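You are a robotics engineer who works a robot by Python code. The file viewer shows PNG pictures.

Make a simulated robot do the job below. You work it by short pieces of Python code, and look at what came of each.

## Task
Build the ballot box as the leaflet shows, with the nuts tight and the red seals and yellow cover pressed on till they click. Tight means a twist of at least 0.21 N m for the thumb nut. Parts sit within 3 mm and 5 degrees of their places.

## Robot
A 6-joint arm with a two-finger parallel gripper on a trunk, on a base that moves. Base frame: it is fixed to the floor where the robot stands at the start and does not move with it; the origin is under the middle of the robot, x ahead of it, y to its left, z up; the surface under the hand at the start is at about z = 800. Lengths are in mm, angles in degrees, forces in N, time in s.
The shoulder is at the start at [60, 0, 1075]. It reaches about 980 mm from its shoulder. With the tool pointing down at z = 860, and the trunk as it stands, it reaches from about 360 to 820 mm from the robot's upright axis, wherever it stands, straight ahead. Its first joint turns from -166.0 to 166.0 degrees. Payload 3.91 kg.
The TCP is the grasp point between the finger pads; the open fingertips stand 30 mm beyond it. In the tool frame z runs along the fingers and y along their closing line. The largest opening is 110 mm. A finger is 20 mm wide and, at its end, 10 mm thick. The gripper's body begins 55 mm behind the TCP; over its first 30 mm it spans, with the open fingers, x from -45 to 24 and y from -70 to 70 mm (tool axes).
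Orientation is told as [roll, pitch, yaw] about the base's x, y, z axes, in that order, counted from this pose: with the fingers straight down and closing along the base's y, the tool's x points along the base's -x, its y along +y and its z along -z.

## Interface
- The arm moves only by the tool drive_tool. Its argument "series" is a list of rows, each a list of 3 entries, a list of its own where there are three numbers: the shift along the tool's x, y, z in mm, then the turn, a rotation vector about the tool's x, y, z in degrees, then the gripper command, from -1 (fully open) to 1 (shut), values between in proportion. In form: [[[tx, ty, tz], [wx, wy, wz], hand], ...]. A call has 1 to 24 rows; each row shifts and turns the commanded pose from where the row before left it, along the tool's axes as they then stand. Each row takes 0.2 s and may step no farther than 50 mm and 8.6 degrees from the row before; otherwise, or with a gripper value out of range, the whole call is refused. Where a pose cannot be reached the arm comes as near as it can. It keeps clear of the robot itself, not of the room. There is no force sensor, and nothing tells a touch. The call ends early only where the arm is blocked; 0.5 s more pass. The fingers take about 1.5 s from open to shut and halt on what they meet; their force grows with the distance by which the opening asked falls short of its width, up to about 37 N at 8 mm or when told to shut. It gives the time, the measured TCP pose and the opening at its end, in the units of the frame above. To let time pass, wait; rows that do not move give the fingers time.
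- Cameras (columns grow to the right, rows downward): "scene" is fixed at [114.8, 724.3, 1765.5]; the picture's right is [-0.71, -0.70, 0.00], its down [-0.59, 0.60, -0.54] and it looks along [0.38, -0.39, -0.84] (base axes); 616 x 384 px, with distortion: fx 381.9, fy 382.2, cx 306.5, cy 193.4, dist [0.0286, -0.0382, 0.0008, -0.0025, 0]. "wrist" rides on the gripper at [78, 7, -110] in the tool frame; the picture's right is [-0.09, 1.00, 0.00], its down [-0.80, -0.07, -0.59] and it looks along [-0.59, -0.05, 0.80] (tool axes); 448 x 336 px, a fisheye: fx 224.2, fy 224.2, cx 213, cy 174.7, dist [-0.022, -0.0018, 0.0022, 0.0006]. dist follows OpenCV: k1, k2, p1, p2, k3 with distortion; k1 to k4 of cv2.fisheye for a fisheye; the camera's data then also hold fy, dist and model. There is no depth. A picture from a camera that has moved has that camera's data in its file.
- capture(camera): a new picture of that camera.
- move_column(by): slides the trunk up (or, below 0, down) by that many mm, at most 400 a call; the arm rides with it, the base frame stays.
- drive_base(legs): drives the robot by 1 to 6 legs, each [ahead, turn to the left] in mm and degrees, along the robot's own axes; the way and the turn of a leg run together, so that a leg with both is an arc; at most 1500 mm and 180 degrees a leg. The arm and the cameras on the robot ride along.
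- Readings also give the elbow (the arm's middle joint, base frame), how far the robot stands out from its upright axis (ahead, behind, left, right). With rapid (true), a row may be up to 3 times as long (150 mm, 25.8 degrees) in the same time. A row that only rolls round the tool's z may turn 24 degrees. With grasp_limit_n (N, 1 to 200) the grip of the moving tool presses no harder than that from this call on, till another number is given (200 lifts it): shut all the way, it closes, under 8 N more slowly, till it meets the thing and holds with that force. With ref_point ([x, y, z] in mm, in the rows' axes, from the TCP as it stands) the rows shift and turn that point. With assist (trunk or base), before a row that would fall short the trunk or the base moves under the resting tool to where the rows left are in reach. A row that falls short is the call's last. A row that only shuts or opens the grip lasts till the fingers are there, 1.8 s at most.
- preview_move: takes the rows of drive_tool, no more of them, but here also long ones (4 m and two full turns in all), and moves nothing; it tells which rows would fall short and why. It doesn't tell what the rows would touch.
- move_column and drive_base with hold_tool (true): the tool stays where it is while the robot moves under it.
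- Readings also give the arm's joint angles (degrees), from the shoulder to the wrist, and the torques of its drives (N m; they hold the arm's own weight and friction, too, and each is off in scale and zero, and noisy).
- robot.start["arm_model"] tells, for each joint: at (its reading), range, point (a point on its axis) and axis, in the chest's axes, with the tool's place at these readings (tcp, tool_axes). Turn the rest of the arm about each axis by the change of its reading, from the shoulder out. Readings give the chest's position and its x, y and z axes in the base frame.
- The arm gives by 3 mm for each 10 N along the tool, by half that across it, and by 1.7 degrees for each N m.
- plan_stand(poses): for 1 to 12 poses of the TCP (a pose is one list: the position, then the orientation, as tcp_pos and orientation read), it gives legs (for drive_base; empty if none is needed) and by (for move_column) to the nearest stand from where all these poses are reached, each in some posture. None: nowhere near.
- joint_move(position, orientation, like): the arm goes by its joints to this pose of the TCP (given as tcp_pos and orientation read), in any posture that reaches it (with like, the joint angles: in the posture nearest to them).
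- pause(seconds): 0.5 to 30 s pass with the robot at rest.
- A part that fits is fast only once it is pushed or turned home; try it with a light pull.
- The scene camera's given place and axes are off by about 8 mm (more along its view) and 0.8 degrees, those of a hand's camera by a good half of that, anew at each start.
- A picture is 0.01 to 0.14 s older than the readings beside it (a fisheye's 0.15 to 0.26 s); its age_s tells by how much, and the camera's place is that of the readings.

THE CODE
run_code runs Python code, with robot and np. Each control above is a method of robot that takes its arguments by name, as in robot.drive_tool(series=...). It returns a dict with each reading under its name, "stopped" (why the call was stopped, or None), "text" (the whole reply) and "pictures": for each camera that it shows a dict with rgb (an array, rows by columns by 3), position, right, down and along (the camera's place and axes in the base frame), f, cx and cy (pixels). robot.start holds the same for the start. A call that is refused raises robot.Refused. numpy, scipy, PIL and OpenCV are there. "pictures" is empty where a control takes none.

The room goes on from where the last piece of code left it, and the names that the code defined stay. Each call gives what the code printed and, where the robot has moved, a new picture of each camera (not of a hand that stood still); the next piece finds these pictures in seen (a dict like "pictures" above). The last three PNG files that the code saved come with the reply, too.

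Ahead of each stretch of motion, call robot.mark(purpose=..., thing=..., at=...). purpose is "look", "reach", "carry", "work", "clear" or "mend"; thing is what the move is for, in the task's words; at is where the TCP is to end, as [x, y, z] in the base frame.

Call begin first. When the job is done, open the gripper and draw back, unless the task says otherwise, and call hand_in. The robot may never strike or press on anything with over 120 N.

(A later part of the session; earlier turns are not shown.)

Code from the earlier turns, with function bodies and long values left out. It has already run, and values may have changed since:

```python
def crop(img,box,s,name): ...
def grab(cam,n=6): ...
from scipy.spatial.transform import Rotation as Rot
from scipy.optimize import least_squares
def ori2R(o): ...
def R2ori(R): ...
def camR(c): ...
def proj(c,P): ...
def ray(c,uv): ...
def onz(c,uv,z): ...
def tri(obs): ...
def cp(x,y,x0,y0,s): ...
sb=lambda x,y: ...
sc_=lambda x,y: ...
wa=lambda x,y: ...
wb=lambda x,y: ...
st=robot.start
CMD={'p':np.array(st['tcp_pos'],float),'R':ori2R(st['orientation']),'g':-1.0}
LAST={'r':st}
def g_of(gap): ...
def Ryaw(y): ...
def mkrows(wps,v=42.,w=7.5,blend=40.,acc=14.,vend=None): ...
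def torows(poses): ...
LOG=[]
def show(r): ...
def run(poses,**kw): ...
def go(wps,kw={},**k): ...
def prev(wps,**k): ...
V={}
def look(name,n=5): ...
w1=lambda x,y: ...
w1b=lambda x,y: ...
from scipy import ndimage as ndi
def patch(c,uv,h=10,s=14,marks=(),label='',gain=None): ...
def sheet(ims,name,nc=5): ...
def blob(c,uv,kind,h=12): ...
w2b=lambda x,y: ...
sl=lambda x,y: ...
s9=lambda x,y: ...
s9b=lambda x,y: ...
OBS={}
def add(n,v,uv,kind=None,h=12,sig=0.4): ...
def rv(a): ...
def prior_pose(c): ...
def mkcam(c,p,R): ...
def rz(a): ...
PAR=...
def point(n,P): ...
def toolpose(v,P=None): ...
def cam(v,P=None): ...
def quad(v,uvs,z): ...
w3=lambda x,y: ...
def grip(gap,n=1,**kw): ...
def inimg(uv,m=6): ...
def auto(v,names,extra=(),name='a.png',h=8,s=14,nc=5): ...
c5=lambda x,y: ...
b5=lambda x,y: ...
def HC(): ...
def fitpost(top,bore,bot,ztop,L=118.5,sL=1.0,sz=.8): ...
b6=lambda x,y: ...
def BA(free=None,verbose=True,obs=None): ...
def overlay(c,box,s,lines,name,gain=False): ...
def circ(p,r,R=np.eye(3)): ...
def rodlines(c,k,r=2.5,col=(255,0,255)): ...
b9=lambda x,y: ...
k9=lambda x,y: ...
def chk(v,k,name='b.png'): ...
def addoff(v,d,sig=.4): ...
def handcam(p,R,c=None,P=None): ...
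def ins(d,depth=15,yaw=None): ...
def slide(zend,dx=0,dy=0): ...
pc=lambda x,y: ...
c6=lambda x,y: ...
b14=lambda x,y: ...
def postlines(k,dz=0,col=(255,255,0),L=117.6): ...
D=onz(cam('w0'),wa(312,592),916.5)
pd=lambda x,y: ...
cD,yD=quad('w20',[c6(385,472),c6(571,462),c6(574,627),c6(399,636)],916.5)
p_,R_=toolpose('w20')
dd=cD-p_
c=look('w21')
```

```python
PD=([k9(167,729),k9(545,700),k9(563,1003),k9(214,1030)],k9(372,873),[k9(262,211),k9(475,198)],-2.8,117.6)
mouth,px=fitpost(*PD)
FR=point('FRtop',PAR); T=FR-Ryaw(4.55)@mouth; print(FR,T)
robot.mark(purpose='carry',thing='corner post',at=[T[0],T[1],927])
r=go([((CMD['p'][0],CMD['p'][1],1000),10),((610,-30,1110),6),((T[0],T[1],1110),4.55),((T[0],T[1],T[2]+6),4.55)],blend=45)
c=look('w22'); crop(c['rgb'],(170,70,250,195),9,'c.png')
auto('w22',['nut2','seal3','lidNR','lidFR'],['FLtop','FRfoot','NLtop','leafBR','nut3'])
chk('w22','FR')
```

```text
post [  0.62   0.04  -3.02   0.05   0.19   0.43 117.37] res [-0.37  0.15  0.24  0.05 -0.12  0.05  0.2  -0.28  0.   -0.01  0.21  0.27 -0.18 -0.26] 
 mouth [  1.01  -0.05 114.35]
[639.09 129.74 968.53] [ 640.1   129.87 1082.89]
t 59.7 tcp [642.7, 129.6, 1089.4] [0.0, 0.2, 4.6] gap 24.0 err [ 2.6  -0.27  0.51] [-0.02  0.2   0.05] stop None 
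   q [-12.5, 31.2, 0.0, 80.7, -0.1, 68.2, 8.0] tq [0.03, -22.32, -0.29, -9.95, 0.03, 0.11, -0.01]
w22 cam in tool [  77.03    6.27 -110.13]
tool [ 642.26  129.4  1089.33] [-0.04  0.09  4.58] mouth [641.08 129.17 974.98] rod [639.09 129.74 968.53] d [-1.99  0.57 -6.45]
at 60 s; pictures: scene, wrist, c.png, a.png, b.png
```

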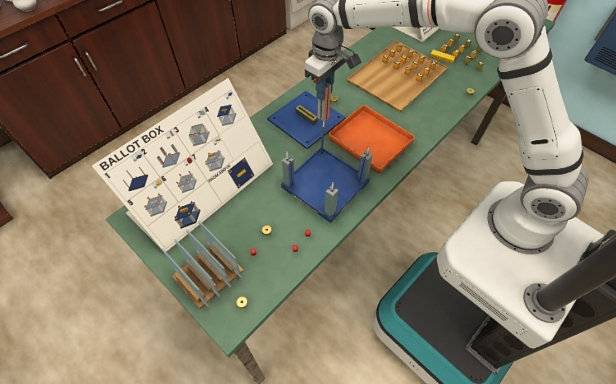

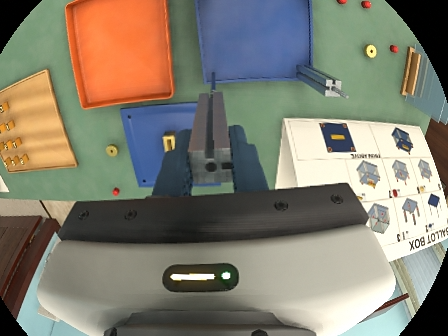

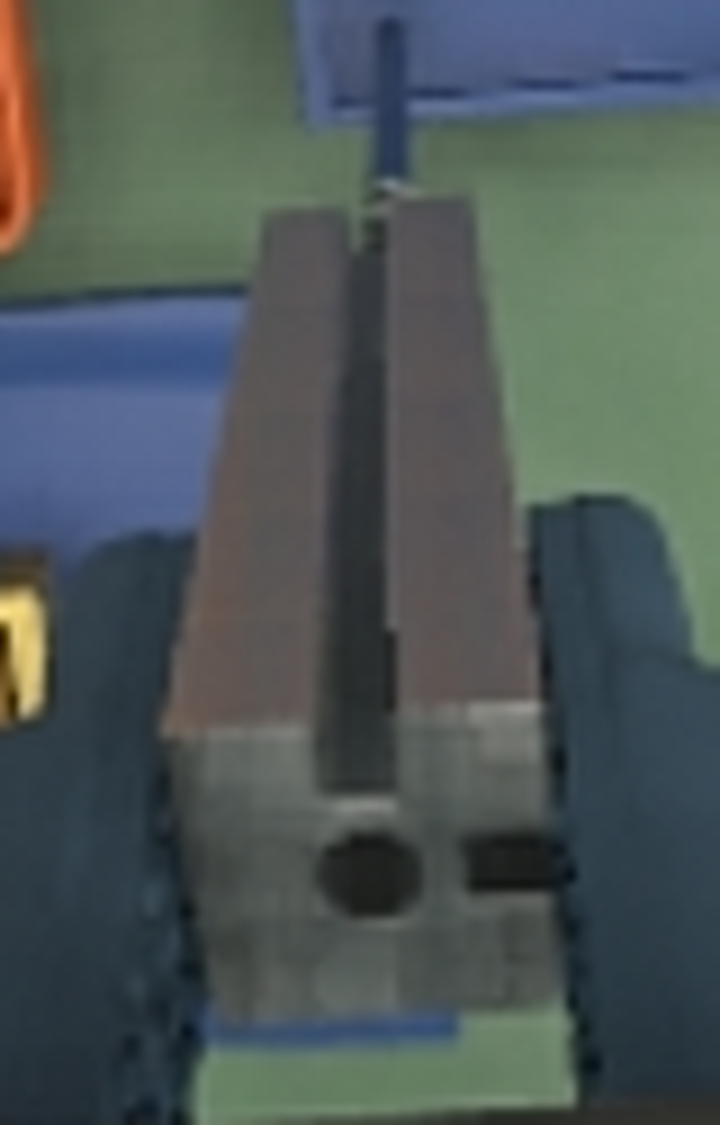

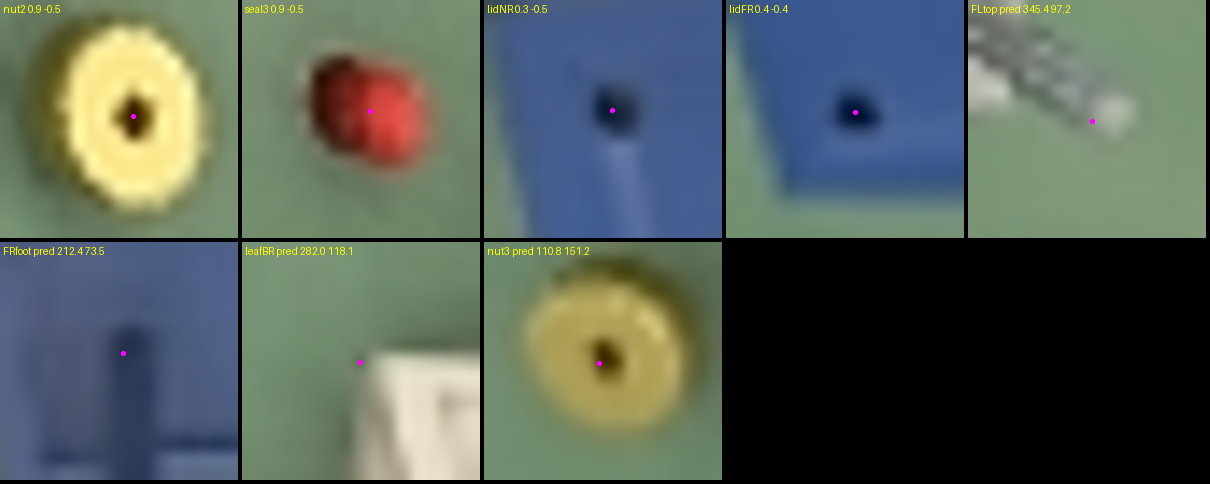

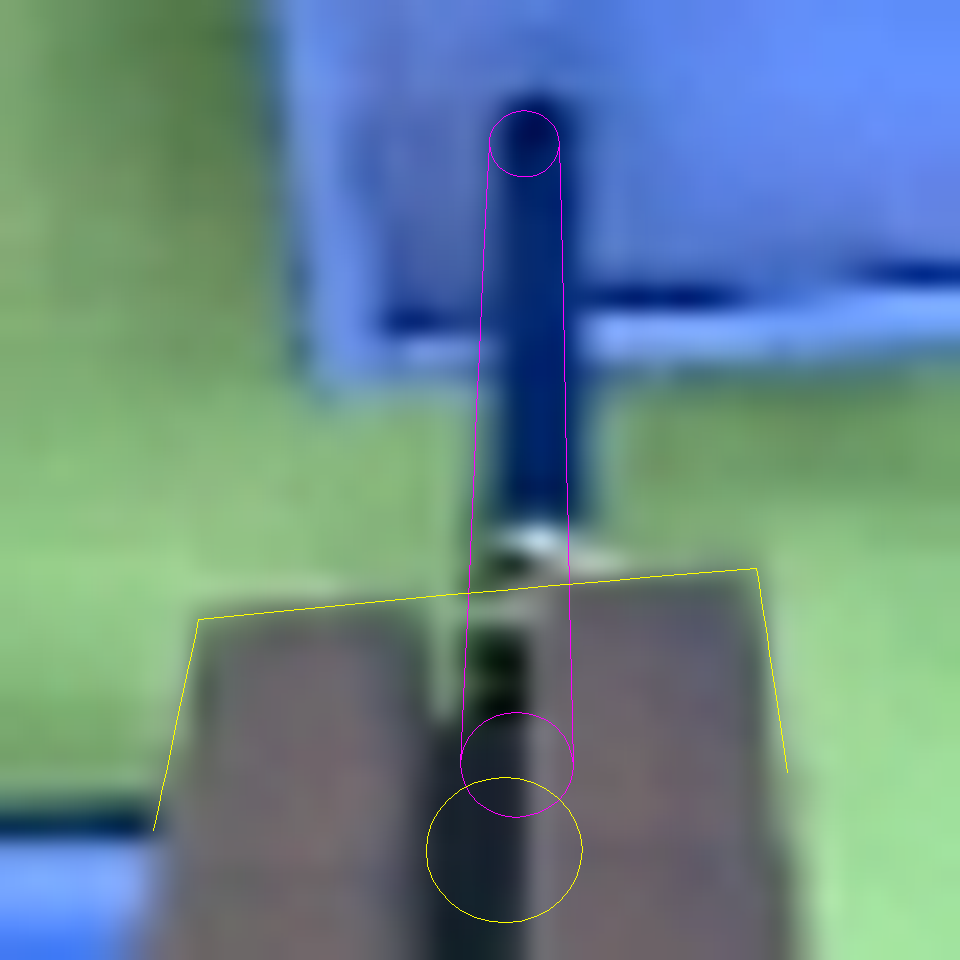

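```python
addoff('w22',{'FLtop':(1.45,-.65)},.25); addoff('w22',{'FRfoot':(.65,-.3),'leafBR':(.6,-.6),'nut3':(.5,-.3)},.3)
V['w22']['vs']=np.array([1,1,.8,.1,.1,.22])
BA(verbose=['he','base','v_w22'])
mouth,px=fitpost(*PD)
d=chk('w22','FR')
```

```text
cost 60.57155552378505 421
he [-3.17  1.16 -1.8  -0.15  0.04  0.31] +- [0.44 0.23 1.79 0.16 0.14 0.13]
base [553.04 203.21   4.54  79.98  79.98 813.05 968.59] +- [0.32 0.26 0.09 0.1  0.1  1.9  1.81]
v_w22 [ 0.9  -0.88 -0.73 -0.05 -0.05 -0.06] +- [0.46 0.53 0.43 0.08 0.08 0.08]
{('FRfoot', 'S0'): [-0.3, 0.9], ('NLfoot', 'w2'): [-0.1, 0.6], ('FLtop', 'w11'): [0.1, -0.7]}
post [  0.57   0.04  -3.01   0.05   0.19   0.43 117.37] res [-0.38  0.15  0.24  0.05 -0.12  0.05  0.2  -0.27  0.   -0.01  0.21  0.27 -0.18 -0.26] 
 mouth [  0.96  -0.06 114.36]
tool [ 643.17  128.52 1088.6 ] [-0.1   0.04  4.53] mouth [642.14 128.19 974.24] rod [639.09 129.8  968.59] d [-3.05  1.61 -5.66]
at 60 s; pictures: b.png
```

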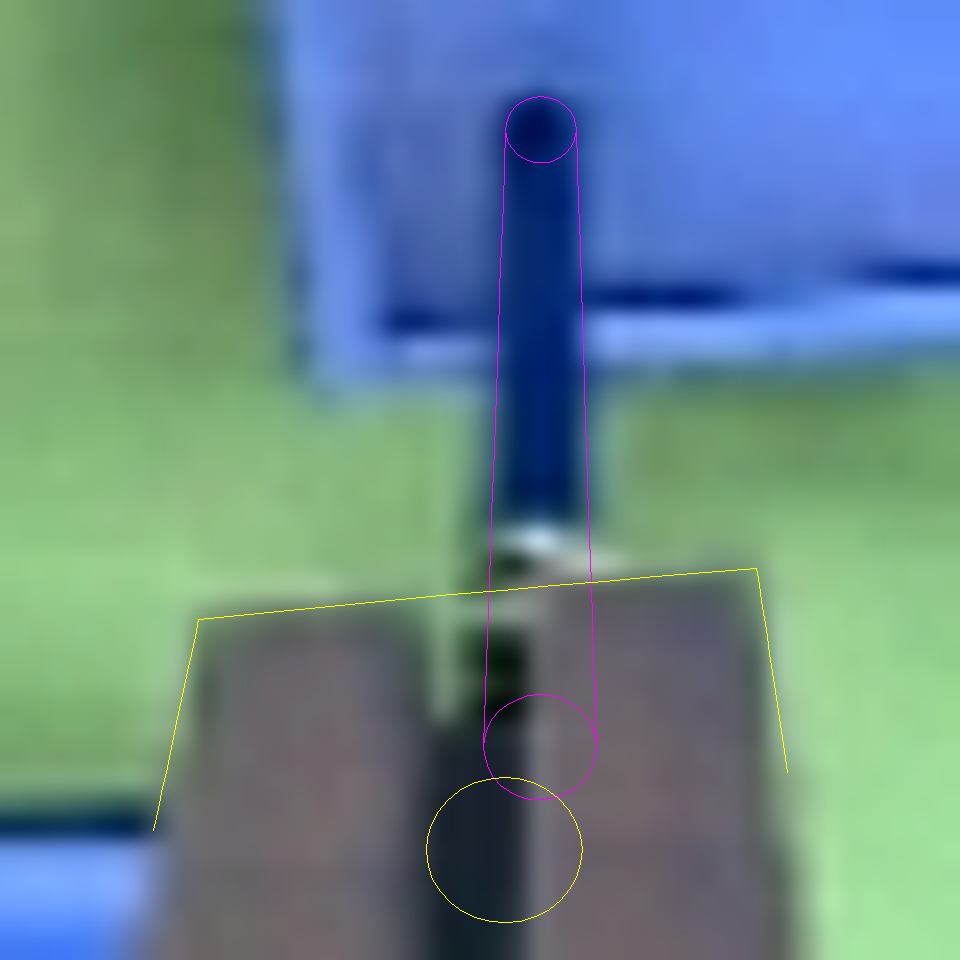

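```python
go([(CMD['p']+[-3.05,1.6,-2.5],None)])
c=look('w23'); c['vs']=np.array([1,1,.8,.1,.1,.22]); c['nocmd']=True
def track(v0,v1,names,h=6,sig=.2):
    for n in names:
        if (n,v0) not in OBS: continue
        u0=OBS[(n,v0)][0]; u1=u0+proj(cam(v1),point(n,PAR))[0]-proj(cam(v0),point(n,PAR))[0]
        if not inimg(u1,h): continue
        g0=V[v0]['fl'].astype(np.float32);g1=V[v1]['fl'].astype(np.float32)
        yy,xx=np.mgrid[-h:h+1,-h:h+1]; w=np.exp(-(xx**2+yy**2)/(2*(h/2)**2))
        smp=lambda g,u:np.stack([ndi.map_coordinates(g[...,k],[yy+u[1],xx+u[0]],order=3) for k in range(3)],-1)
        T=smp(g0,u0)
        s=least_squares(lambda x:((smp(g1,x[:2])*x[2]-T)*w[...,None]).ravel(),[*u1,1],diff_step=1e-4)
        OBS[(n,v1)]=(s.x[:2],sig); print(n,s.x[:2]-u1,end='; ')
    print()
def loc(v): BA(free=['v_'+v],obs=lambda k:k[1]==v)
track('w22','w23',['nut2','seal3','lidNR','lidFR','FLtop','FRfoot','leafBR','nut3']); loc('w23'); d=chk('w23','FR')
```

```text
t 60.2 tcp [639.1, 130.8, 1086.9] [-0.1, 0.2, 4.6] gap 24.0 err [ 2.05 -0.67  0.51] [-0.12  0.19  0.05] stop None 
   q [-12.8, 30.9, 0.0, 81.6, -0.1, 67.6, 8.3] tq [0.08, -21.85, -0.04, -10.39, 0.02, 0.18, -0.01]
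w23 cam in tool [  77.14    7.19 -110.14]
nut2 [ 0.84 -1.01]; seal3 [ 0.59 -0.91]; lidNR [ 0.65 -0.52]; lidFR [ 0.6  -0.55]; FLtop [ 1.22 -1.25]; FRfoot [ 0.97 -1.43]; leafBR [ 0.84 -1.09]; nut3 [ 0.66 -0.93]; 
cost 30.00170288015436 143
v_w23 [ 1.44 -1.3  -0.16 -0.04 -0.11 -0.11] +- [0.35 0.39 0.29 0.06 0.07 0.04]
{}
tool [ 641.02  129.63 1086.85] [-0.15  0.06  4.49] mouth [639.96 129.18 972.49] rod [639.09 129.8  968.59] d [-0.86  0.61 -3.9 ]
at 60 s; pictures: scene, wrist, b.png
```

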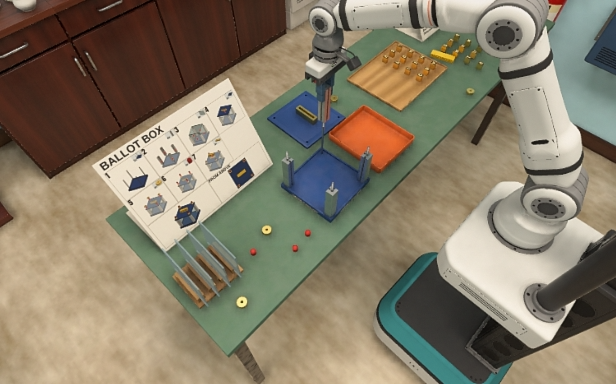

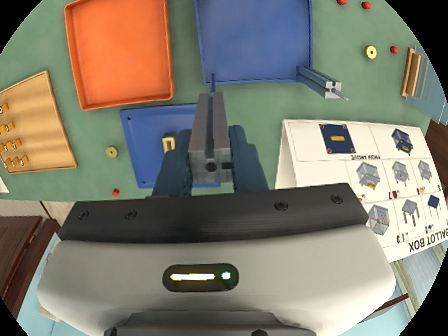

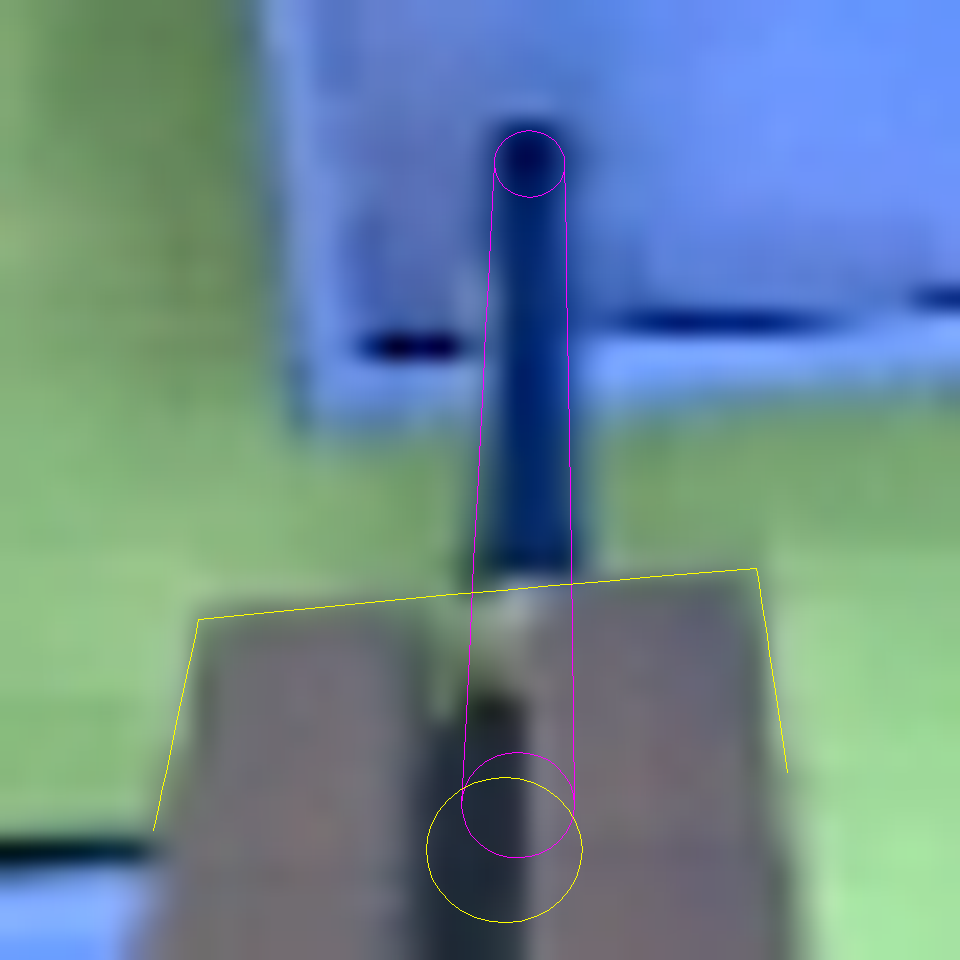

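```python
for i in range(3):
    q=robot.capture(camera='wrist')['pictures']['wrist']; print(q['position'],q['age_s'],np.abs(q['rgb']-V['w23']['fl']).mean())
c=look('w24'); c['vs']=np.array([1,1,.8,.1,.1,.22]); c['nocmd']=True; print(V['w23']['position'])
track('w22','w24',['nut2','seal3','lidNR','lidFR','FLtop','FRfoot','leafBR','nut3']); loc('w24'); d=chk('w24','FR')
```

```text
[ 562.   132.  1197.3] 0.2 1.7170874078798184
[ 562.   132.  1197.3] 0.2 3.7340078479308394
[ 562.   132.  1197.3] 0.2 1.064286157171202
w24 cam in tool [  77.14    7.19 -110.14]
[ 562.   132.  1197.3]
nut2 [ 0.84 -1.02]; seal3 [ 0.59 -0.91]; lidNR [ 0.65 -0.52]; lidFR [ 0.6  -0.55]; FLtop [ 1.22 -1.25]; FRfoot [ 0.97 -1.43]; leafBR [ 0.85 -1.09]; nut3 [ 0.66 -0.93]; 
cost 32.507676521565514 149
v_w24 [ 1.44 -1.29 -0.17 -0.04 -0.11 -0.11] +- [0.35 0.39 0.29 0.06 0.07 0.04]
{}
tool [ 641.02  129.63 1086.84] [-0.15  0.06  4.49] mouth [639.96 129.19 972.48] rod [639.09 129.8  968.59] d [-0.87  0.61 -3.9 ]
at 60 s; pictures: b.png
```

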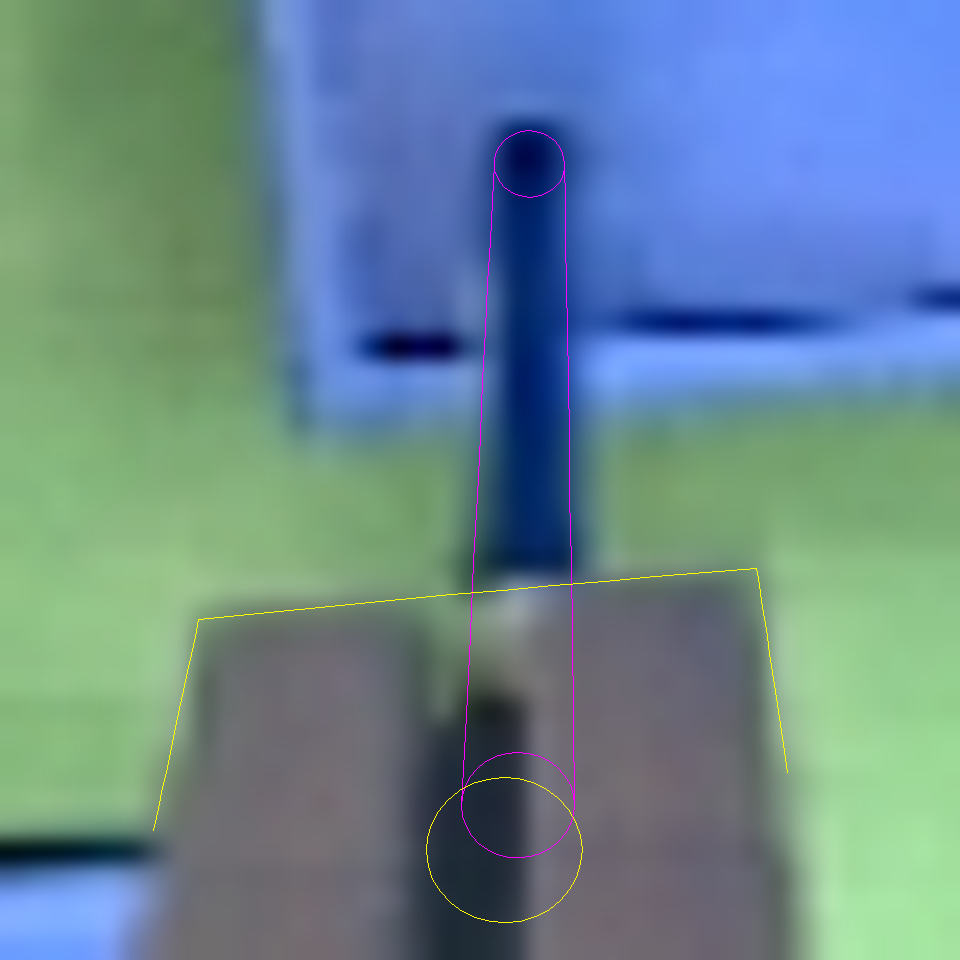

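```python
print(V['w22']['position'],V['w23']['position'])
for k in [k for k in OBS if k[1] in('w23','w24')]: del OBS[k]
del PAR['v_w23'],PAR['v_w24']
def still(ps,n=1): return ps+[ps[-1]]*n
ins((-0.1,0.1),14)
c=look('w25',3); crop(c['rgb'],(170,70,250,195),9,'b.png')
```

```text
[ 565.8  129.7 1199.8] [ 562.   132.  1197.3]
t 61.5 tcp [637.1, 131.1, 1075.5] [-0.3, -0.2, 4.6] gap 24.0 err [ 0.15 -0.47  1.61] [-0.28 -0.22  0.05] stop None 
   q [-13.0, 31.1, 0.0, 83.1, -0.3, 65.6, 8.5] tq [-1.31, -22.03, 0.18, -9.15, 0.82, 0.06, -0.06]
w25 cam in tool [  76.28    8.   -109.21]
at 62 s; pictures: scene, wrist, b.png
```

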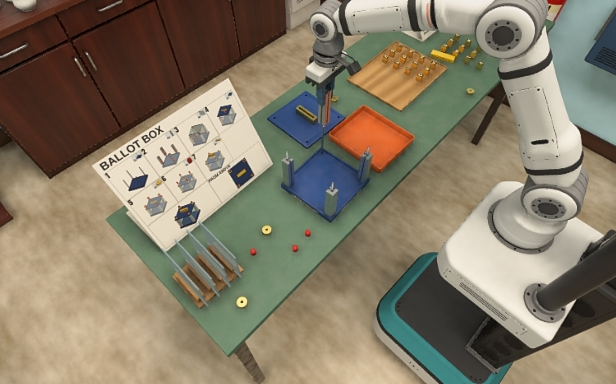

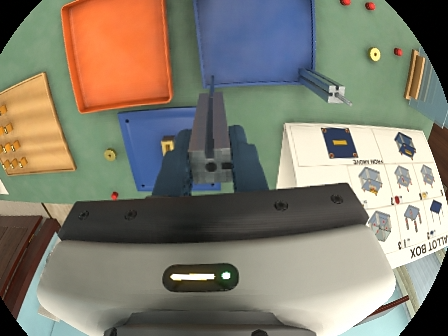

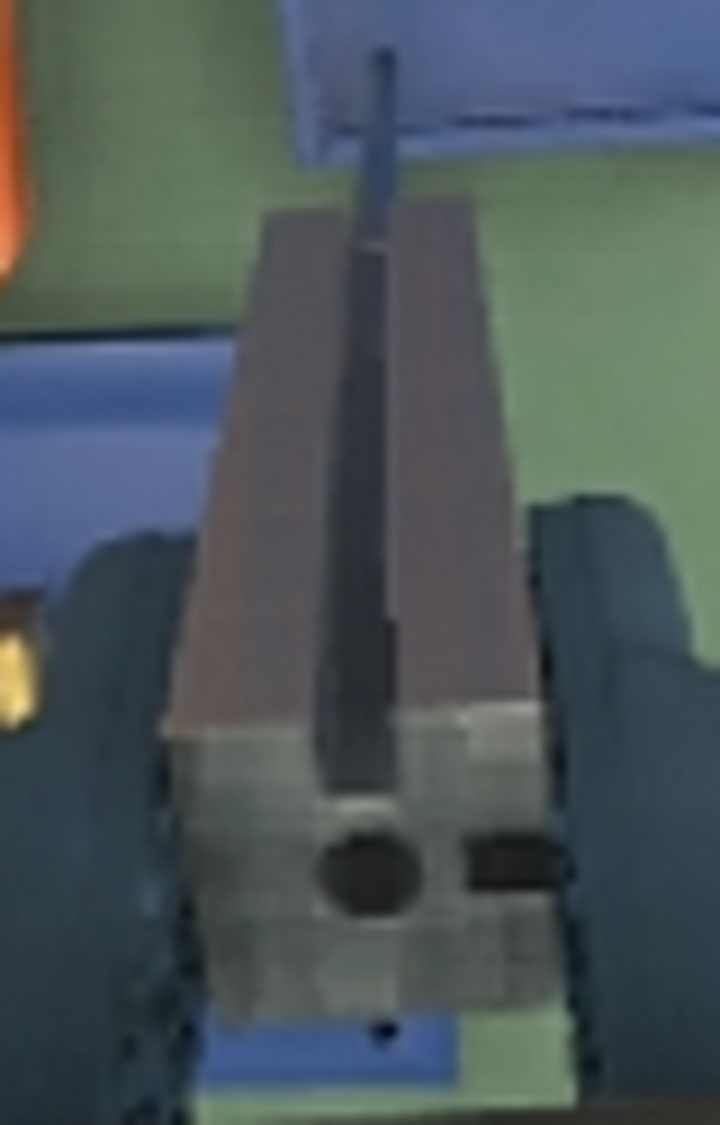

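```python
slide(926.2,1.5,-0.9)
c=look('w26',3); crop(c['rgb'],(150,50,290,190),6,'b.png')
AM=st['arm_model']
def FK(q):
    R=np.eye(3);t=np.zeros(3)
    for i in range(7):
        a=np.array(AM['axis'][i]); 
        if not a.any(): continue
        Ri=Rot.from_rotvec(a/np.linalg.norm(a)*np.radians(q[i]-AM['at'][i])).as_matrix(); p=np.array(AM['point'][i])
        t=t+R@(p-Ri@p); R=R@Ri
    return R@np.array(AM['tcp'])+t, R@np.array(AM['tool_axes']).T
def IK(p,R,q0):
    def f(x):
        q=np.array([x[0],x[1],0,*x[2:]]); a,B=FK(q); return np.r_[a-p,200*Rot.from_matrix(B@R.T).as_rotvec()]
    x=least_squares(f,[q0[0],q0[1],*q0[3:]]).x; return np.array([x[0],x[1],0,*x[2:]])
pq=None
for r_,cm in LOG:
    q=np.array(r_['joint angles']); ch=np.array(r_['chest position']); qc=IK(cm['p']-ch,cm['R'],q)
    print(r_['t'],'dq',(q-qc)[[0,1,3,4,5,6]],'err',np.array(r_['tcp_pos'])-cm['p'],'fk-read',FK(q)[0]+ch-r_['tcp_pos'],ch,'mv',np.round((qc-pq)[[0,1,3,5]],1) if pq is not None else ''); pq=qc
```

```text
t 64.3 tcp [638.6, 131.1, 930.1] [0.1, 0.0, 4.6] gap 24.0 err [0.15 0.43 3.9 ] [0.1  0.01 0.05] stop None 
   q [-12.8, 41.1, 0.0, 90.5, 0.1, 48.3, 8.1] tq [-3.07, -18.44, -0.24, -6.6, 0.66, -0.36, 0.08]
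w26 cam in tool [  77.22    6.8  -108.49]
2.5 dq [-0.11  0.08 -0.01 -0.11 -0.08  0.21] err [-1.   0.3 -1.7] fk-read [1.07 0.37 1.12] [   0.9   -0.1 1075.4] mv 
6.1 dq [-0.1  -0.23  0.16  0.09 -0.23 -0.1 ] err [-2.1  0.2 -0.1] fk-read [1.32 0.92 1.64] [   1.     0.1 1075.4] mv [-14.1  22.4 -26.2   3.8]
7.6 dq [-0.04  0.06 -0.23  0.09 -0.04 -0.53] err [0.5 0.4 0.8] fk-read [ 0.34  1.19 -0.2 ] [   0.8    0.  1075.5] mv [ 0.4  7.6  1.3 -8.9]
8.7 dq [ 0.06  0.07 -0.45  0.19  0.17 -0.24] err [0.7 0.6 1.1] fk-read [1.33 0.84 0.57] [   0.9    0.  1075.5] mv [-0. -0.  0. -0.]
12.6 dq [-0.04 -0.08 -0.09 -0.01  0.16 -0.27] err [-1.08 -0.17  0.6 ] fk-read [0.72 0.4  0.88] [   1.1    0.2 1075.4] mv [ 10.1  -6.4 -20.6  26.9]
13.7 dq [-0.2   0.02 -0.33 -0.01  0.31 -0.1 ] err [-1.3  1.5  1.7] fk-read [0.8  0.7  0.23] [   1.2    0.2 1075.4] mv [ 2.4 -1.1  4.7 -3.6]
15.0 dq [-0.01  0.11 -0.45  0.19  0.53 -0.39] err [-0.8  0.8  0.4] fk-read [0.81 0.08 1.26] [   0.9    0.1 1075.4] mv [ 0.1  0.6  1.6 -2.2]
17.7 dq [-0.18 -0.21  0.01 -0.01  0.19 -0.12] err [-0.9  2.3  1.9] fk-read [-0.18 -0.59  0.36] [   0.9    0.1 1075.5] mv [ -0.    8.8   7.8 -16.7]
18.5 dq [-0.18 -0.07 -0.04 -0.01  0.1  -0.13] err [-1.   1.9  0.3] fk-read [ 0.21 -0.15  0.75] [   1.1    0.1 1075.4] mv [-0. -0.  0. -0.]
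20.6 dq [-0.04 -0.38  0.35  0.29 -0.17 -0.03] err [-1.6  1.1 -0.5] fk-read [ 0.45 -0.07  2.84] [   0.9    0.1 1075.5] mv [ 9.5  0.4 -6.9  6.5]
21.6 dq [-0.14 -0.21 -0.04  0.29  0.14 -0.07] err [-0.8  2.5  2.1] fk-read [ 0.4  -0.09  0.53] [   0.9    0.  1075.5] mv [-0.   3.6  1.2 -4.8]
22.7 dq [-0.14 -0.1  -0.33  0.19  0.33 -0.07] err [-0.7  1.3  2.3] fk-read [1.37 1.14 0.78] [   0.9    0.  1075.4] mv [ 0. -0. -0.  0.]
26.1 dq [ 0.   -0.05 -0.11 -0.21  0.05 -0.2 ] err [0.76 0.06 0.5 ] fk-read [ 0.04 -0.32  0.54] [   1.2    0.2 1075.4] mv [-16.7 -33.8  29.    4.8]
27.9 dq [ 0.19 -0.21  0.36  0.19 -0.47 -0.49] err [-1.34 -0.84 -0.6 ] fk-read [ 1.37 -0.42  0.27] [   1.1    0.2 1075.4] mv [-0.3  1.   1.3 -2.3]
30.7 dq [ 0.16 -0.39 -0.01  0.39  0.09 -0.66] err [-0.94  0.36  3.3 ] fk-read [ 1.85 -0.34  0.1 ] [   0.8   -0.4 1075.5] mv [  0.   12.7   7.  -19.7]
31.5 dq [ 0.12 -0.14  0.03  0.49 -0.09 -0.61] err [-0.14  0.16  0.3 ] fk-read [0.51 0.18 0.83] [   0.9    0.1 1075.4] mv [ 0.  -0.   0.1 -0. ]
34.2 dq [ 0.    0.06 -0.2  -0.01  0.13 -0.  ] err [1.  0.6 0.9] fk-read [-0.16 -0.38 -0.32] [   0.8    0.1 1075.4] mv [17.2 -8.9 -8.2 17.1]
37.1 dq [ 0.01  0.13 -0.06  0.3   0.02 -0.42] err [-2.3  1.  -1.5] fk-read [ 2.49 -0.24  0.34] [   0.9    0.1 1075.5] mv [ 30.8  29.5 -38.3   8.8]
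38.1 dq [-0.06  0.26 -0.24  0.3   0.17 -0.24] err [-0.4  1.6 -2. ] fk-read [ 0.94 -0.03  0.34] [   0.9    0.  1075.5] mv [ 0.1  3.5  1.2 -4.7]
40.0 dq [-0.07  0.21 -0.23  0.3   0.11 -0.24] err [-0.5  1.5 -2.2] fk-read [1.35 0.06 1.04] [   1.2    0.  1075.4] mv [ 0.  -0.1  0.1 -0. ]
43.3 dq [-0.05 -0.24 -0.14  0.19  0.37 -0.1 ] err [-2.05  0.89  1.82] fk-read [ 1.36 -0.11  0.8 ] [   0.8    0.1 1075.4] mv [-29.2 -44.6  46.9  -2.4]
44.7 dq [-0.1  -0.07 -0.24  0.09  0.3  -0.05] err [-1.05  0.99  1.22] fk-read [1.3  0.16 0.65] [   1.1    0.  1075.4] mv [ 0.1  1.1  1.3 -2.4]
47.5 dq [ 0.03 -0.19  0.06  0.19  0.12 -0.28] err [-0.35  1.09  1.6 ] fk-read [-0.12 -1.09 -0.37] [  -0.8   -0.7 1074. ] mv [ -0.   14.4   7.  -21.4]
48.5 dq [-0.14 -0.02 -0.16  0.19  0.17 -0.11] err [1.45 0.79 1.3 ] fk-read [-1.05  0.8  -0.5 ] [  -0.6    0.7 1074.7] mv [ 0.2  0.   0.1 -0.1]
52.7 dq [ 0.03 -0.32  0.31  0.3   0.01 -0.19] err [-0.49 -0.88  0.8 ] fk-read [-0.38  2.21  0.93] [  -0.7    0.5 1074.7] mv [ 52.   15.1 -36.9  21.8]
53.9 dq [ 0.07 -0.18 -0.21  0.3   0.58 -0.28] err [2.15 0.79 3.6 ] fk-read [-2.13 -0.72 -0.53] [  -0.8    0.6 1074.8] mv [ 0.1  4.2  1.1 -5.3]
55.5 dq [-0.04 -0.17 -0.13  0.2   0.49 -0.17] err [2.05 1.19 3.1 ] fk-read [-1.75 -0.26 -0.56] [  -0.7    0.6 1074.8] mv [ 0. -0.  0. -0.]
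59.7 dq [ 0.05  0.24 -0.52 -0.11  0.37 -0.  ] err [ 2.6  -0.27  0.51] fk-read [-0.92 -0.24  0.24] [  -0.7    0.6 1074.8] mv [-49.3 -14.   -4.9  18.9]
60.2 dq [-0.06  0.22 -0.48 -0.11  0.35  0.1 ] err [ 2.05 -0.67  0.51] fk-read [-0.72  1.19  0.15] [  -0.7    0.8 1074.7] mv [-0.2 -0.3  0.9 -0.6]
61.5 dq [-0.2  -0.16 -0.03 -0.31 -0.02  0.24] err [ 0.15 -0.47  1.61] fk-read [-0.13  1.53  0.2 ] [  -0.7    0.3 1074.7] mv [-0.1  0.6  1.1 -1.6]
64.3 dq [-0.08 -0.2  -0.09  0.09  0.19 -0.07] err [0.15 0.43 3.9 ] fk-read [ 0.14  0.73 -1.3 ] [   0.     0.1 1074.4] mv [  0.1  10.    7.5 -17.5]
at 64 s; pictures: scene, wrist, b.png
```

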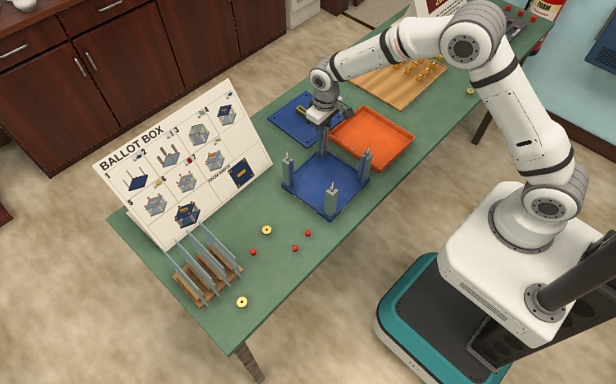

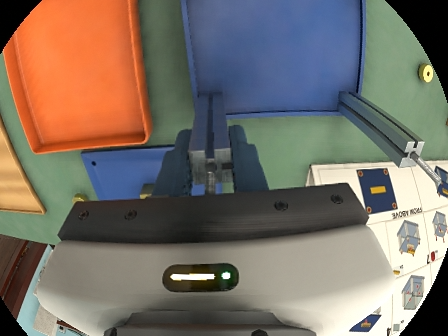

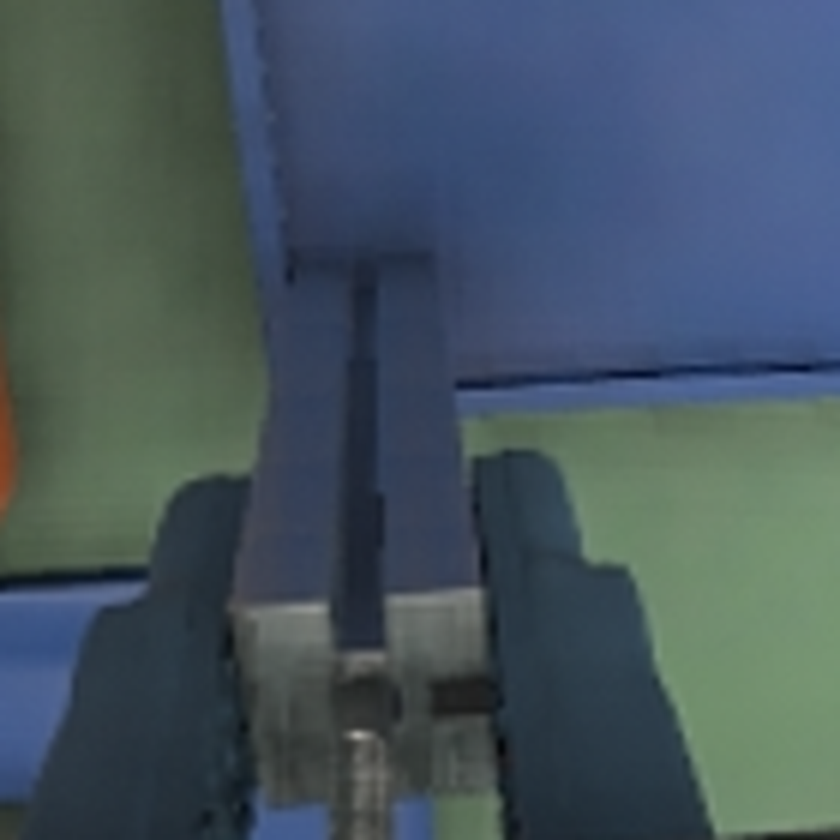

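```python
S3=grab('scene',8); V['S3']=S3
crop(V['w5']['rgb'],(330,20,430,130),10,'a.png'); crop(V['w17']['rgb'],(378,100,448,195),11,'b.png')
sr=lambda x,y:cp(x,y,150,205,9)
for i,(tf,tn,bn,bf) in enumerate([((443,152),(770,478),(818,650),(520,340)),((333,230),(663,570),(722,738),(423,410)),((225,312),(552,665),(623,824),(325,492)),((112,393),(438,765),(523,912),(227,580))]):
    print(i,onz(cam('S0'),[sr(*tf),sr(*tn)],925).ravel(),onz(cam('S0'),[sr(*bn),sr(*bf)],807).ravel())
for uv in [(440,258),(503,183),(583,250),(545,352)]: print(onz(cam('S0'),uv,900))
```

```text
0 [643.37 581.99 925.   500.65 580.14 925.  ] [501.88 584.08 807.   645.57 584.63 807.  ]
1 [644.64 618.25 925.   500.2  616.32 925.  ] [500.9  620.7  807.   647.37 619.85 807.  ]
2 [644.47 653.76 925.   499.84 652.54 925.  ] [501.01 656.46 807.   646.09 656.66 807.  ]
3 [645.49 688.98 925.   498.96 688.86 925.  ] [500.86 691.72 807.   643.25 693.48 807.  ]
[152.7  218.26 900.  ]
[156.71 -98.42 900.  ]
[-90.02 -54.92 900.  ]
[-133.07  242.07  900.  ]
at 64 s; pictures: a.png, b.png
```

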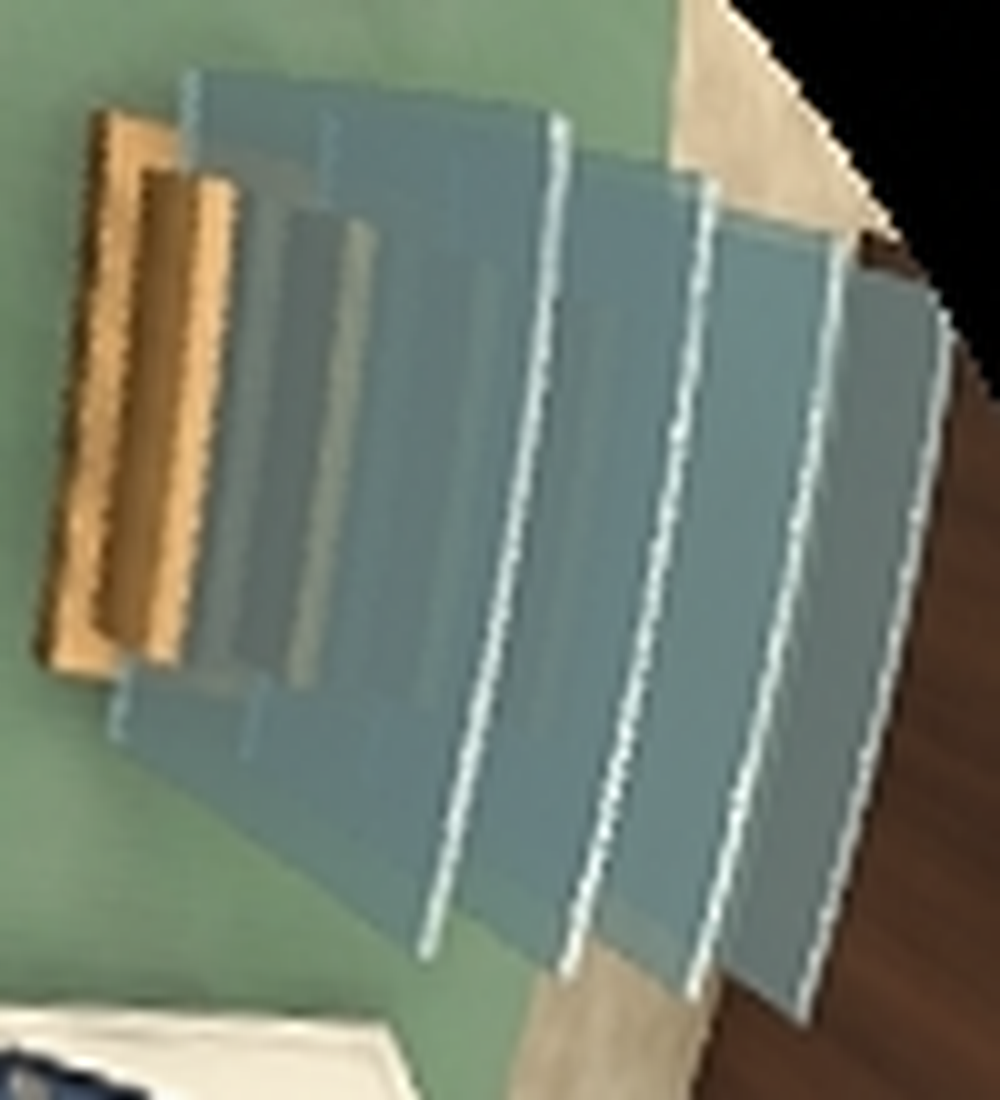

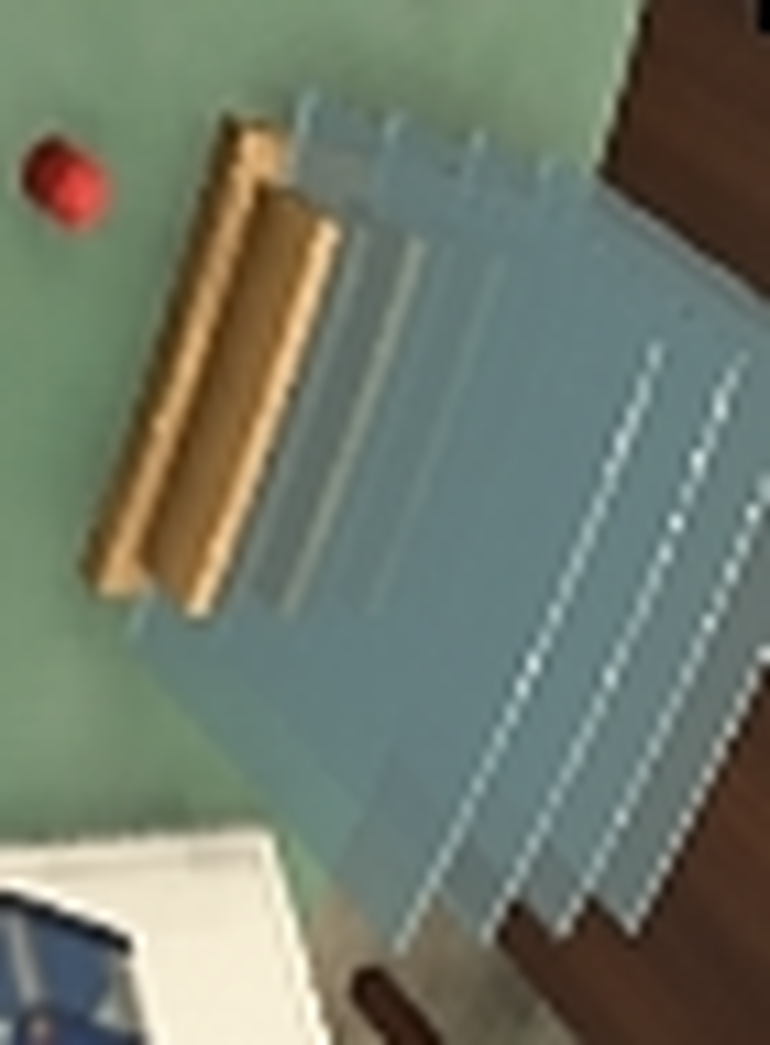

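```python
a5=lambda x,y:cp(x,y,330,20,10)
S_=cam('S0');C5=cam('w5')
for nm,a,b in [('1tn',(770,478),(560,118)),('1tf',(443,152),(427,958)),('2tn',(663,570),(711,180)),('2tf',(333,230),(567,978)),('3tn',(552,665),(843,236)),('3tf',(225,312),(692,998)),('4tf',(112,393),(803,1022)),('1bn',(818,650),(189,72)),('1bf',(520,340),(116,740))]:
    print(nm,*tri([(S_,sr(*a)),(C5,a5(*b))]))
P1=[[573,690,915,0,0,0],[573,690,1050,0,0,0],[573,582,915,0,0,0],[473,197,1060,0,0,-85],[473,197,925,0,0,-85],[795,44,840,0,0,0],[448,623,828,0,0,0],[480,117,990,0,0,0]]
print(robot.plan_stand(poses=P1)['text'])
P2=P1+[[910,-118,828,0,0,0],[460,-477,828,0,0,0]]
print(robot.plan_stand(poses=P2)['text'])
print(robot.plan_stand(poses=P2+[[640,-555,835,0,0,0]])['text'])
print(onz(cam('w20'),[cp(x,y,0,0,4) for x,y in [(205,495),(250,478),(338,680),(292,690)]],818))
```

```text
1tn [501.04 580.33 925.05] [array([-0.17, -0.06]), array([-0.12, -0.25])]
1tf [645.52 582.16 924.66] [array([-0.54, -0.41]), array([-0.22, -0.99])]
2tn [500.39 616.63 925.72] [array([-0.21, -0.08]), array([-0.13, -0.3 ])]
2tf [645.68 618.4  925.09] [array([-0.3 , -0.24]), array([-0.11, -0.53])]
3tn [499.34 652.78 926.63] [array([-0.1 , -0.04]), array([-0.06, -0.14])]
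3tf [644.98 653.98 925.9 ] [array([-0.3 , -0.24]), array([-0.1 , -0.51])]
4tf [645.02 689.23 927.36] [array([-0.28, -0.23]), array([-0.08, -0.45])]
1bn [501.65 583.77 806.5 ] [array([0.17, 0.05]), array([0.12, 0.21])]
1bf [646.5  584.83 806.88] [array([-0.25, -0.15]), array([-0.12, -0.36])]
legs: [[0.0, 56.3], [270.4, 0.0], [0.0, -56.3]]
by: -100.0
legs: None
by: None
legs: None
by: None
[[ 603.49 -600.25  818.  ]
 [ 596.06 -575.67  818.  ]
 [ 682.76 -551.67  818.  ]
 [ 691.14 -577.13  818.  ]]
at 64 s; pictures: scene, wrist
```

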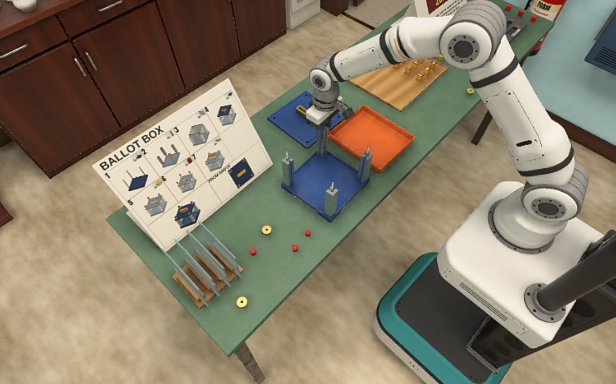

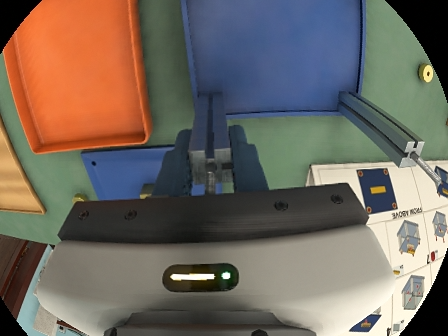

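```python
def go(wps,kw={},hold=1,**k):
    ps=mkrows(wps,**k); return run(ps+[ps[-1]]*hold,**kw)
robot.mark(purpose='clear',thing='corner post',at=[638,130,1050])
grip(46)
r=go([((638.5,130.5,1010),4.55,46),((615,110,1060),0,30)],blend=25)
c=look('w27'); crop(c['rgb'],(120,0,448,200),4,'a.png')
pre=dict(LAST['r'])
robot.mark(purpose='reach',thing='pane',at=[350,650,1060])
r=robot.drive_base(legs=[[30,45],[95,10]]); print(r['text']); LAST['r']=r
```

```text
t 65.1 tcp [637.3, 129.8, 926.4] [0.1, 0.1, 4.6] gap 45.9 err [-1.15 -0.87  0.2 ] [0.09 0.11 0.05] stop None 
   q [-12.9, 41.3, 0.0, 90.6, 0.1, 48.0, 8.2] tq [0.1, -23.38, -0.06, -7.96, 0.05, 0.02, 0.02]
t 66.9 tcp [615.4, 108.8, 1061.9] [0.3, 0.2, 0.1] gap 29.8 err [ 0.4 -1.2  1.9] [0.3 0.2 0.1] stop None 
   q [-11.0, 28.2, 0.0, 90.2, 0.4, 61.6, 10.7] tq [-0.62, -19.65, -0.07, -9.22, -0.04, 0.22, 0.04]
w27 cam in tool [  78.17    8.   -108.29]
t: 70.9
tcp_pos: [366.5, 638.9, 1061.3]
orientation: [0.2, 0.1, 56.0]
finger_gap: 29.8
joint angles: [-11.1, 28.2, 0.0, 90.2, 0.3, 61.6, 10.8]
joint torques: [-0.53, -20.17, -0.15, -8.98, 0.02, -0.03, 0.08]
elbow: [231.2, 323.6, 1408.4]
trunk travel left (down, up): [-500.0, 110.0]
robot x, y, heading: [112.0, 68.4, 55.6]
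stands out: [664.0, 260.0, 263.0, 263.0]
chest position: [114.0, 67.6, 1074.6]
chest axes: [[0.5617, 0.8274, -0.0001], [-0.8274, 0.5617, 0.0], [0.0001, 0.0001, 1.0]]
at 71 s; pictures: scene, wrist, a.png
```

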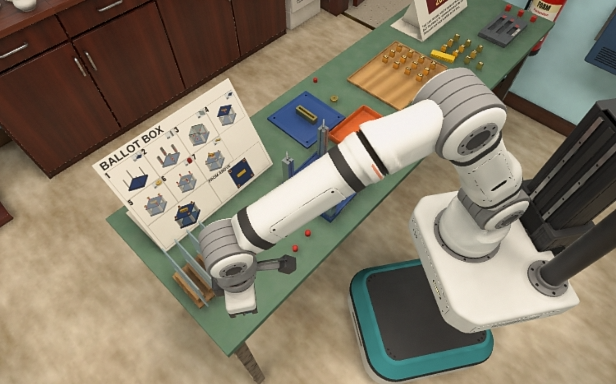

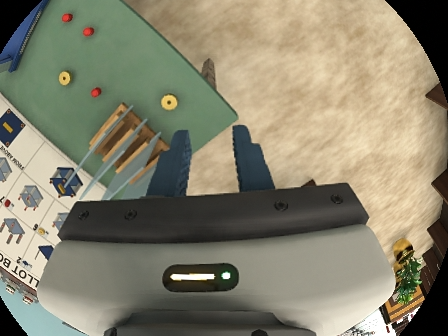

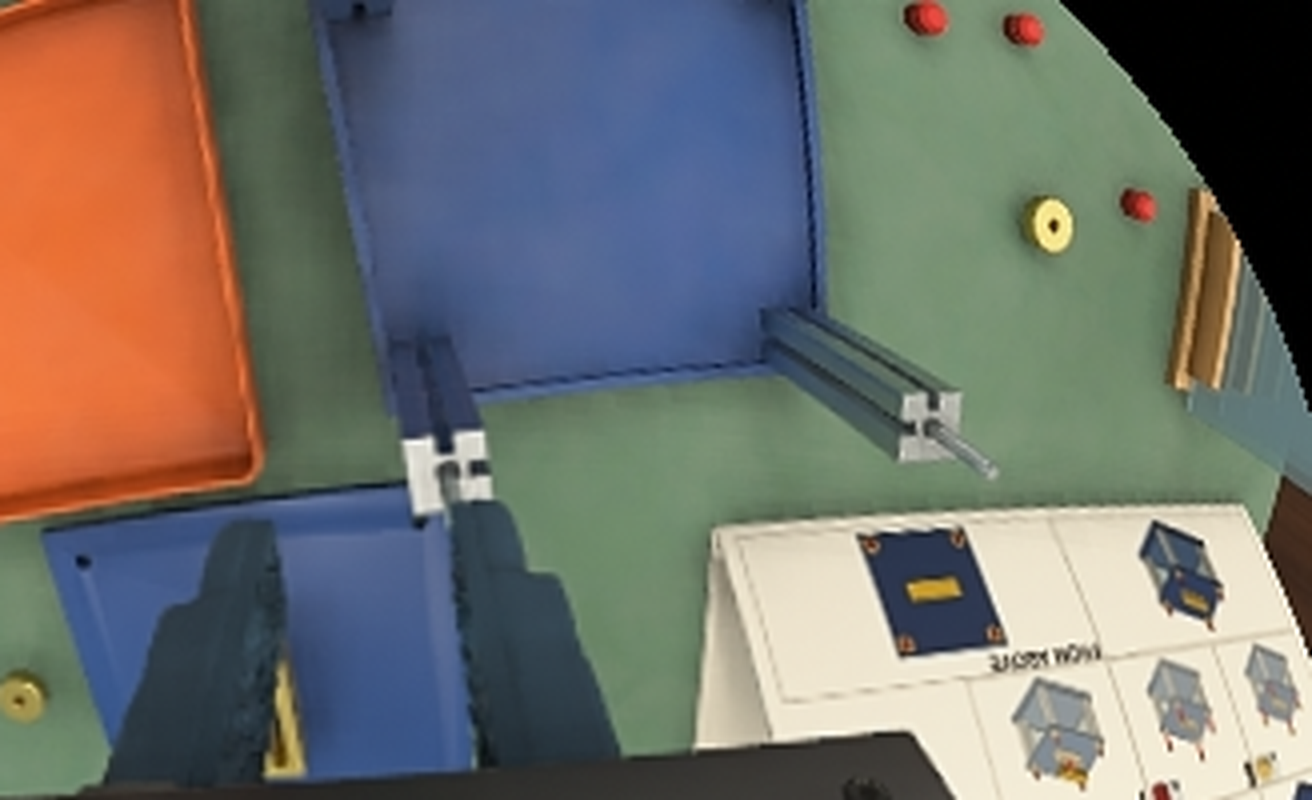

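```python
def rebase(pre,r):
    c0=np.array(pre['chest position']);c1=np.array(r['chest position']); A0=np.array(pre['chest axes']).T;A1=np.array(r['chest axes']).T
    a=np.degrees(np.arctan2(A1[1,0],A1[0,0])-np.arctan2(A0[1,0],A0[0,0])); Q=rz(a); d=c1-c0
    CMD['p']=np.r_[(c1+Q@(CMD['p']-c0))[:2],CMD['p'][2]]; CMD['R']=Q@CMD['R']; print(a,CMD['p'],R2ori(CMD['R']))
rebase(pre,r); show(r)
c=look('w28'); c['vs']=np.array([2,2,1.5,.15,.15,.4])
auto('w28',['seal1','seal2','seal3','nut1','nut2']); loc('w28'); print(toolpose('w28')[0],R2ori(toolpose('w28')[1]))
```

```text
55.828453315532094 [ 367.72  637.72 1060.  ] [ 0.    0.   55.83]
t 70.9 tcp [366.5, 638.9, 1061.3] [0.2, 0.1, 56.0] gap 29.8 err [-1.22  1.18  1.3 ] [0.03 0.22 0.17] stop None 
   q [-11.1, 28.2, 0.0, 90.2, 0.3, 61.6, 10.8] tq [-0.53, -20.17, -0.15, -8.98, 0.02, -0.03, 0.08]
w28 cam in tool [  78.05    6.   -108.44]
cost 25.323633926389476 137
v_w28 [-0.9   1.92  1.17 -0.   -0.01  0.05] +- [0.79 0.81 0.9  0.13 0.14 0.12]
{}
[ 366.17  640.2  1061.45] [ 0.17  0.11 55.99]
at 71 s; pictures: a.png
```

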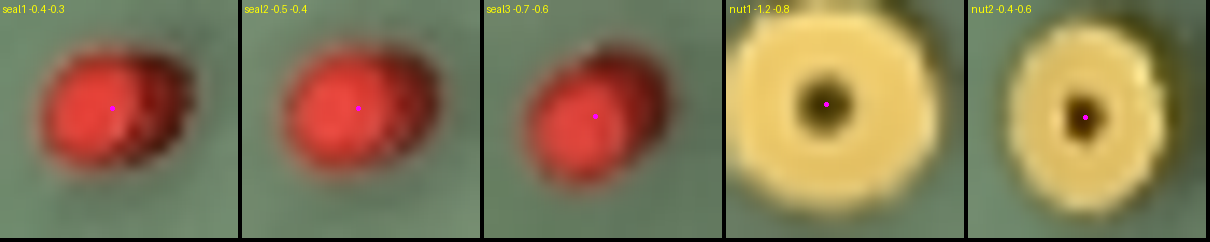

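```python
CMD['p']+=[-1,1.3,0]
robot.mark(purpose='reach',thing='pane',at=[573,584,924])
r=go([((560,588,1010),3,18),((573.5,583.3,995),.5,18),((573.5,583.3,968),.5,18)],blend=25)
c=look('w29'); c['vs']=np.array([1.2,1.2,1,.12,.12,.25]); crop(c['rgb'],(130,0,330,200),6,'b.png')
auto('w29',['seal3','nut2','seal1','seal2'],['FLtop','NLtop'])
```

```text
t 73.5 tcp [573.8, 584.6, 965.1] [-0.1, 0.4, 0.7] gap 18.4 err [ 0.3  1.3 -2.9] [-0.1  0.4  0.2] stop None 
   q [8.3, 43.4, 0.0, 79.4, 0.2, 57.5, 46.8] tq [-0.53, -24.23, -0.07, -8.34, -0.07, 0.0, -0.07]
w29 cam in tool [  78.78    7.36 -109.57]
at 73 s; pictures: scene, wrist, b.png, a.png
```

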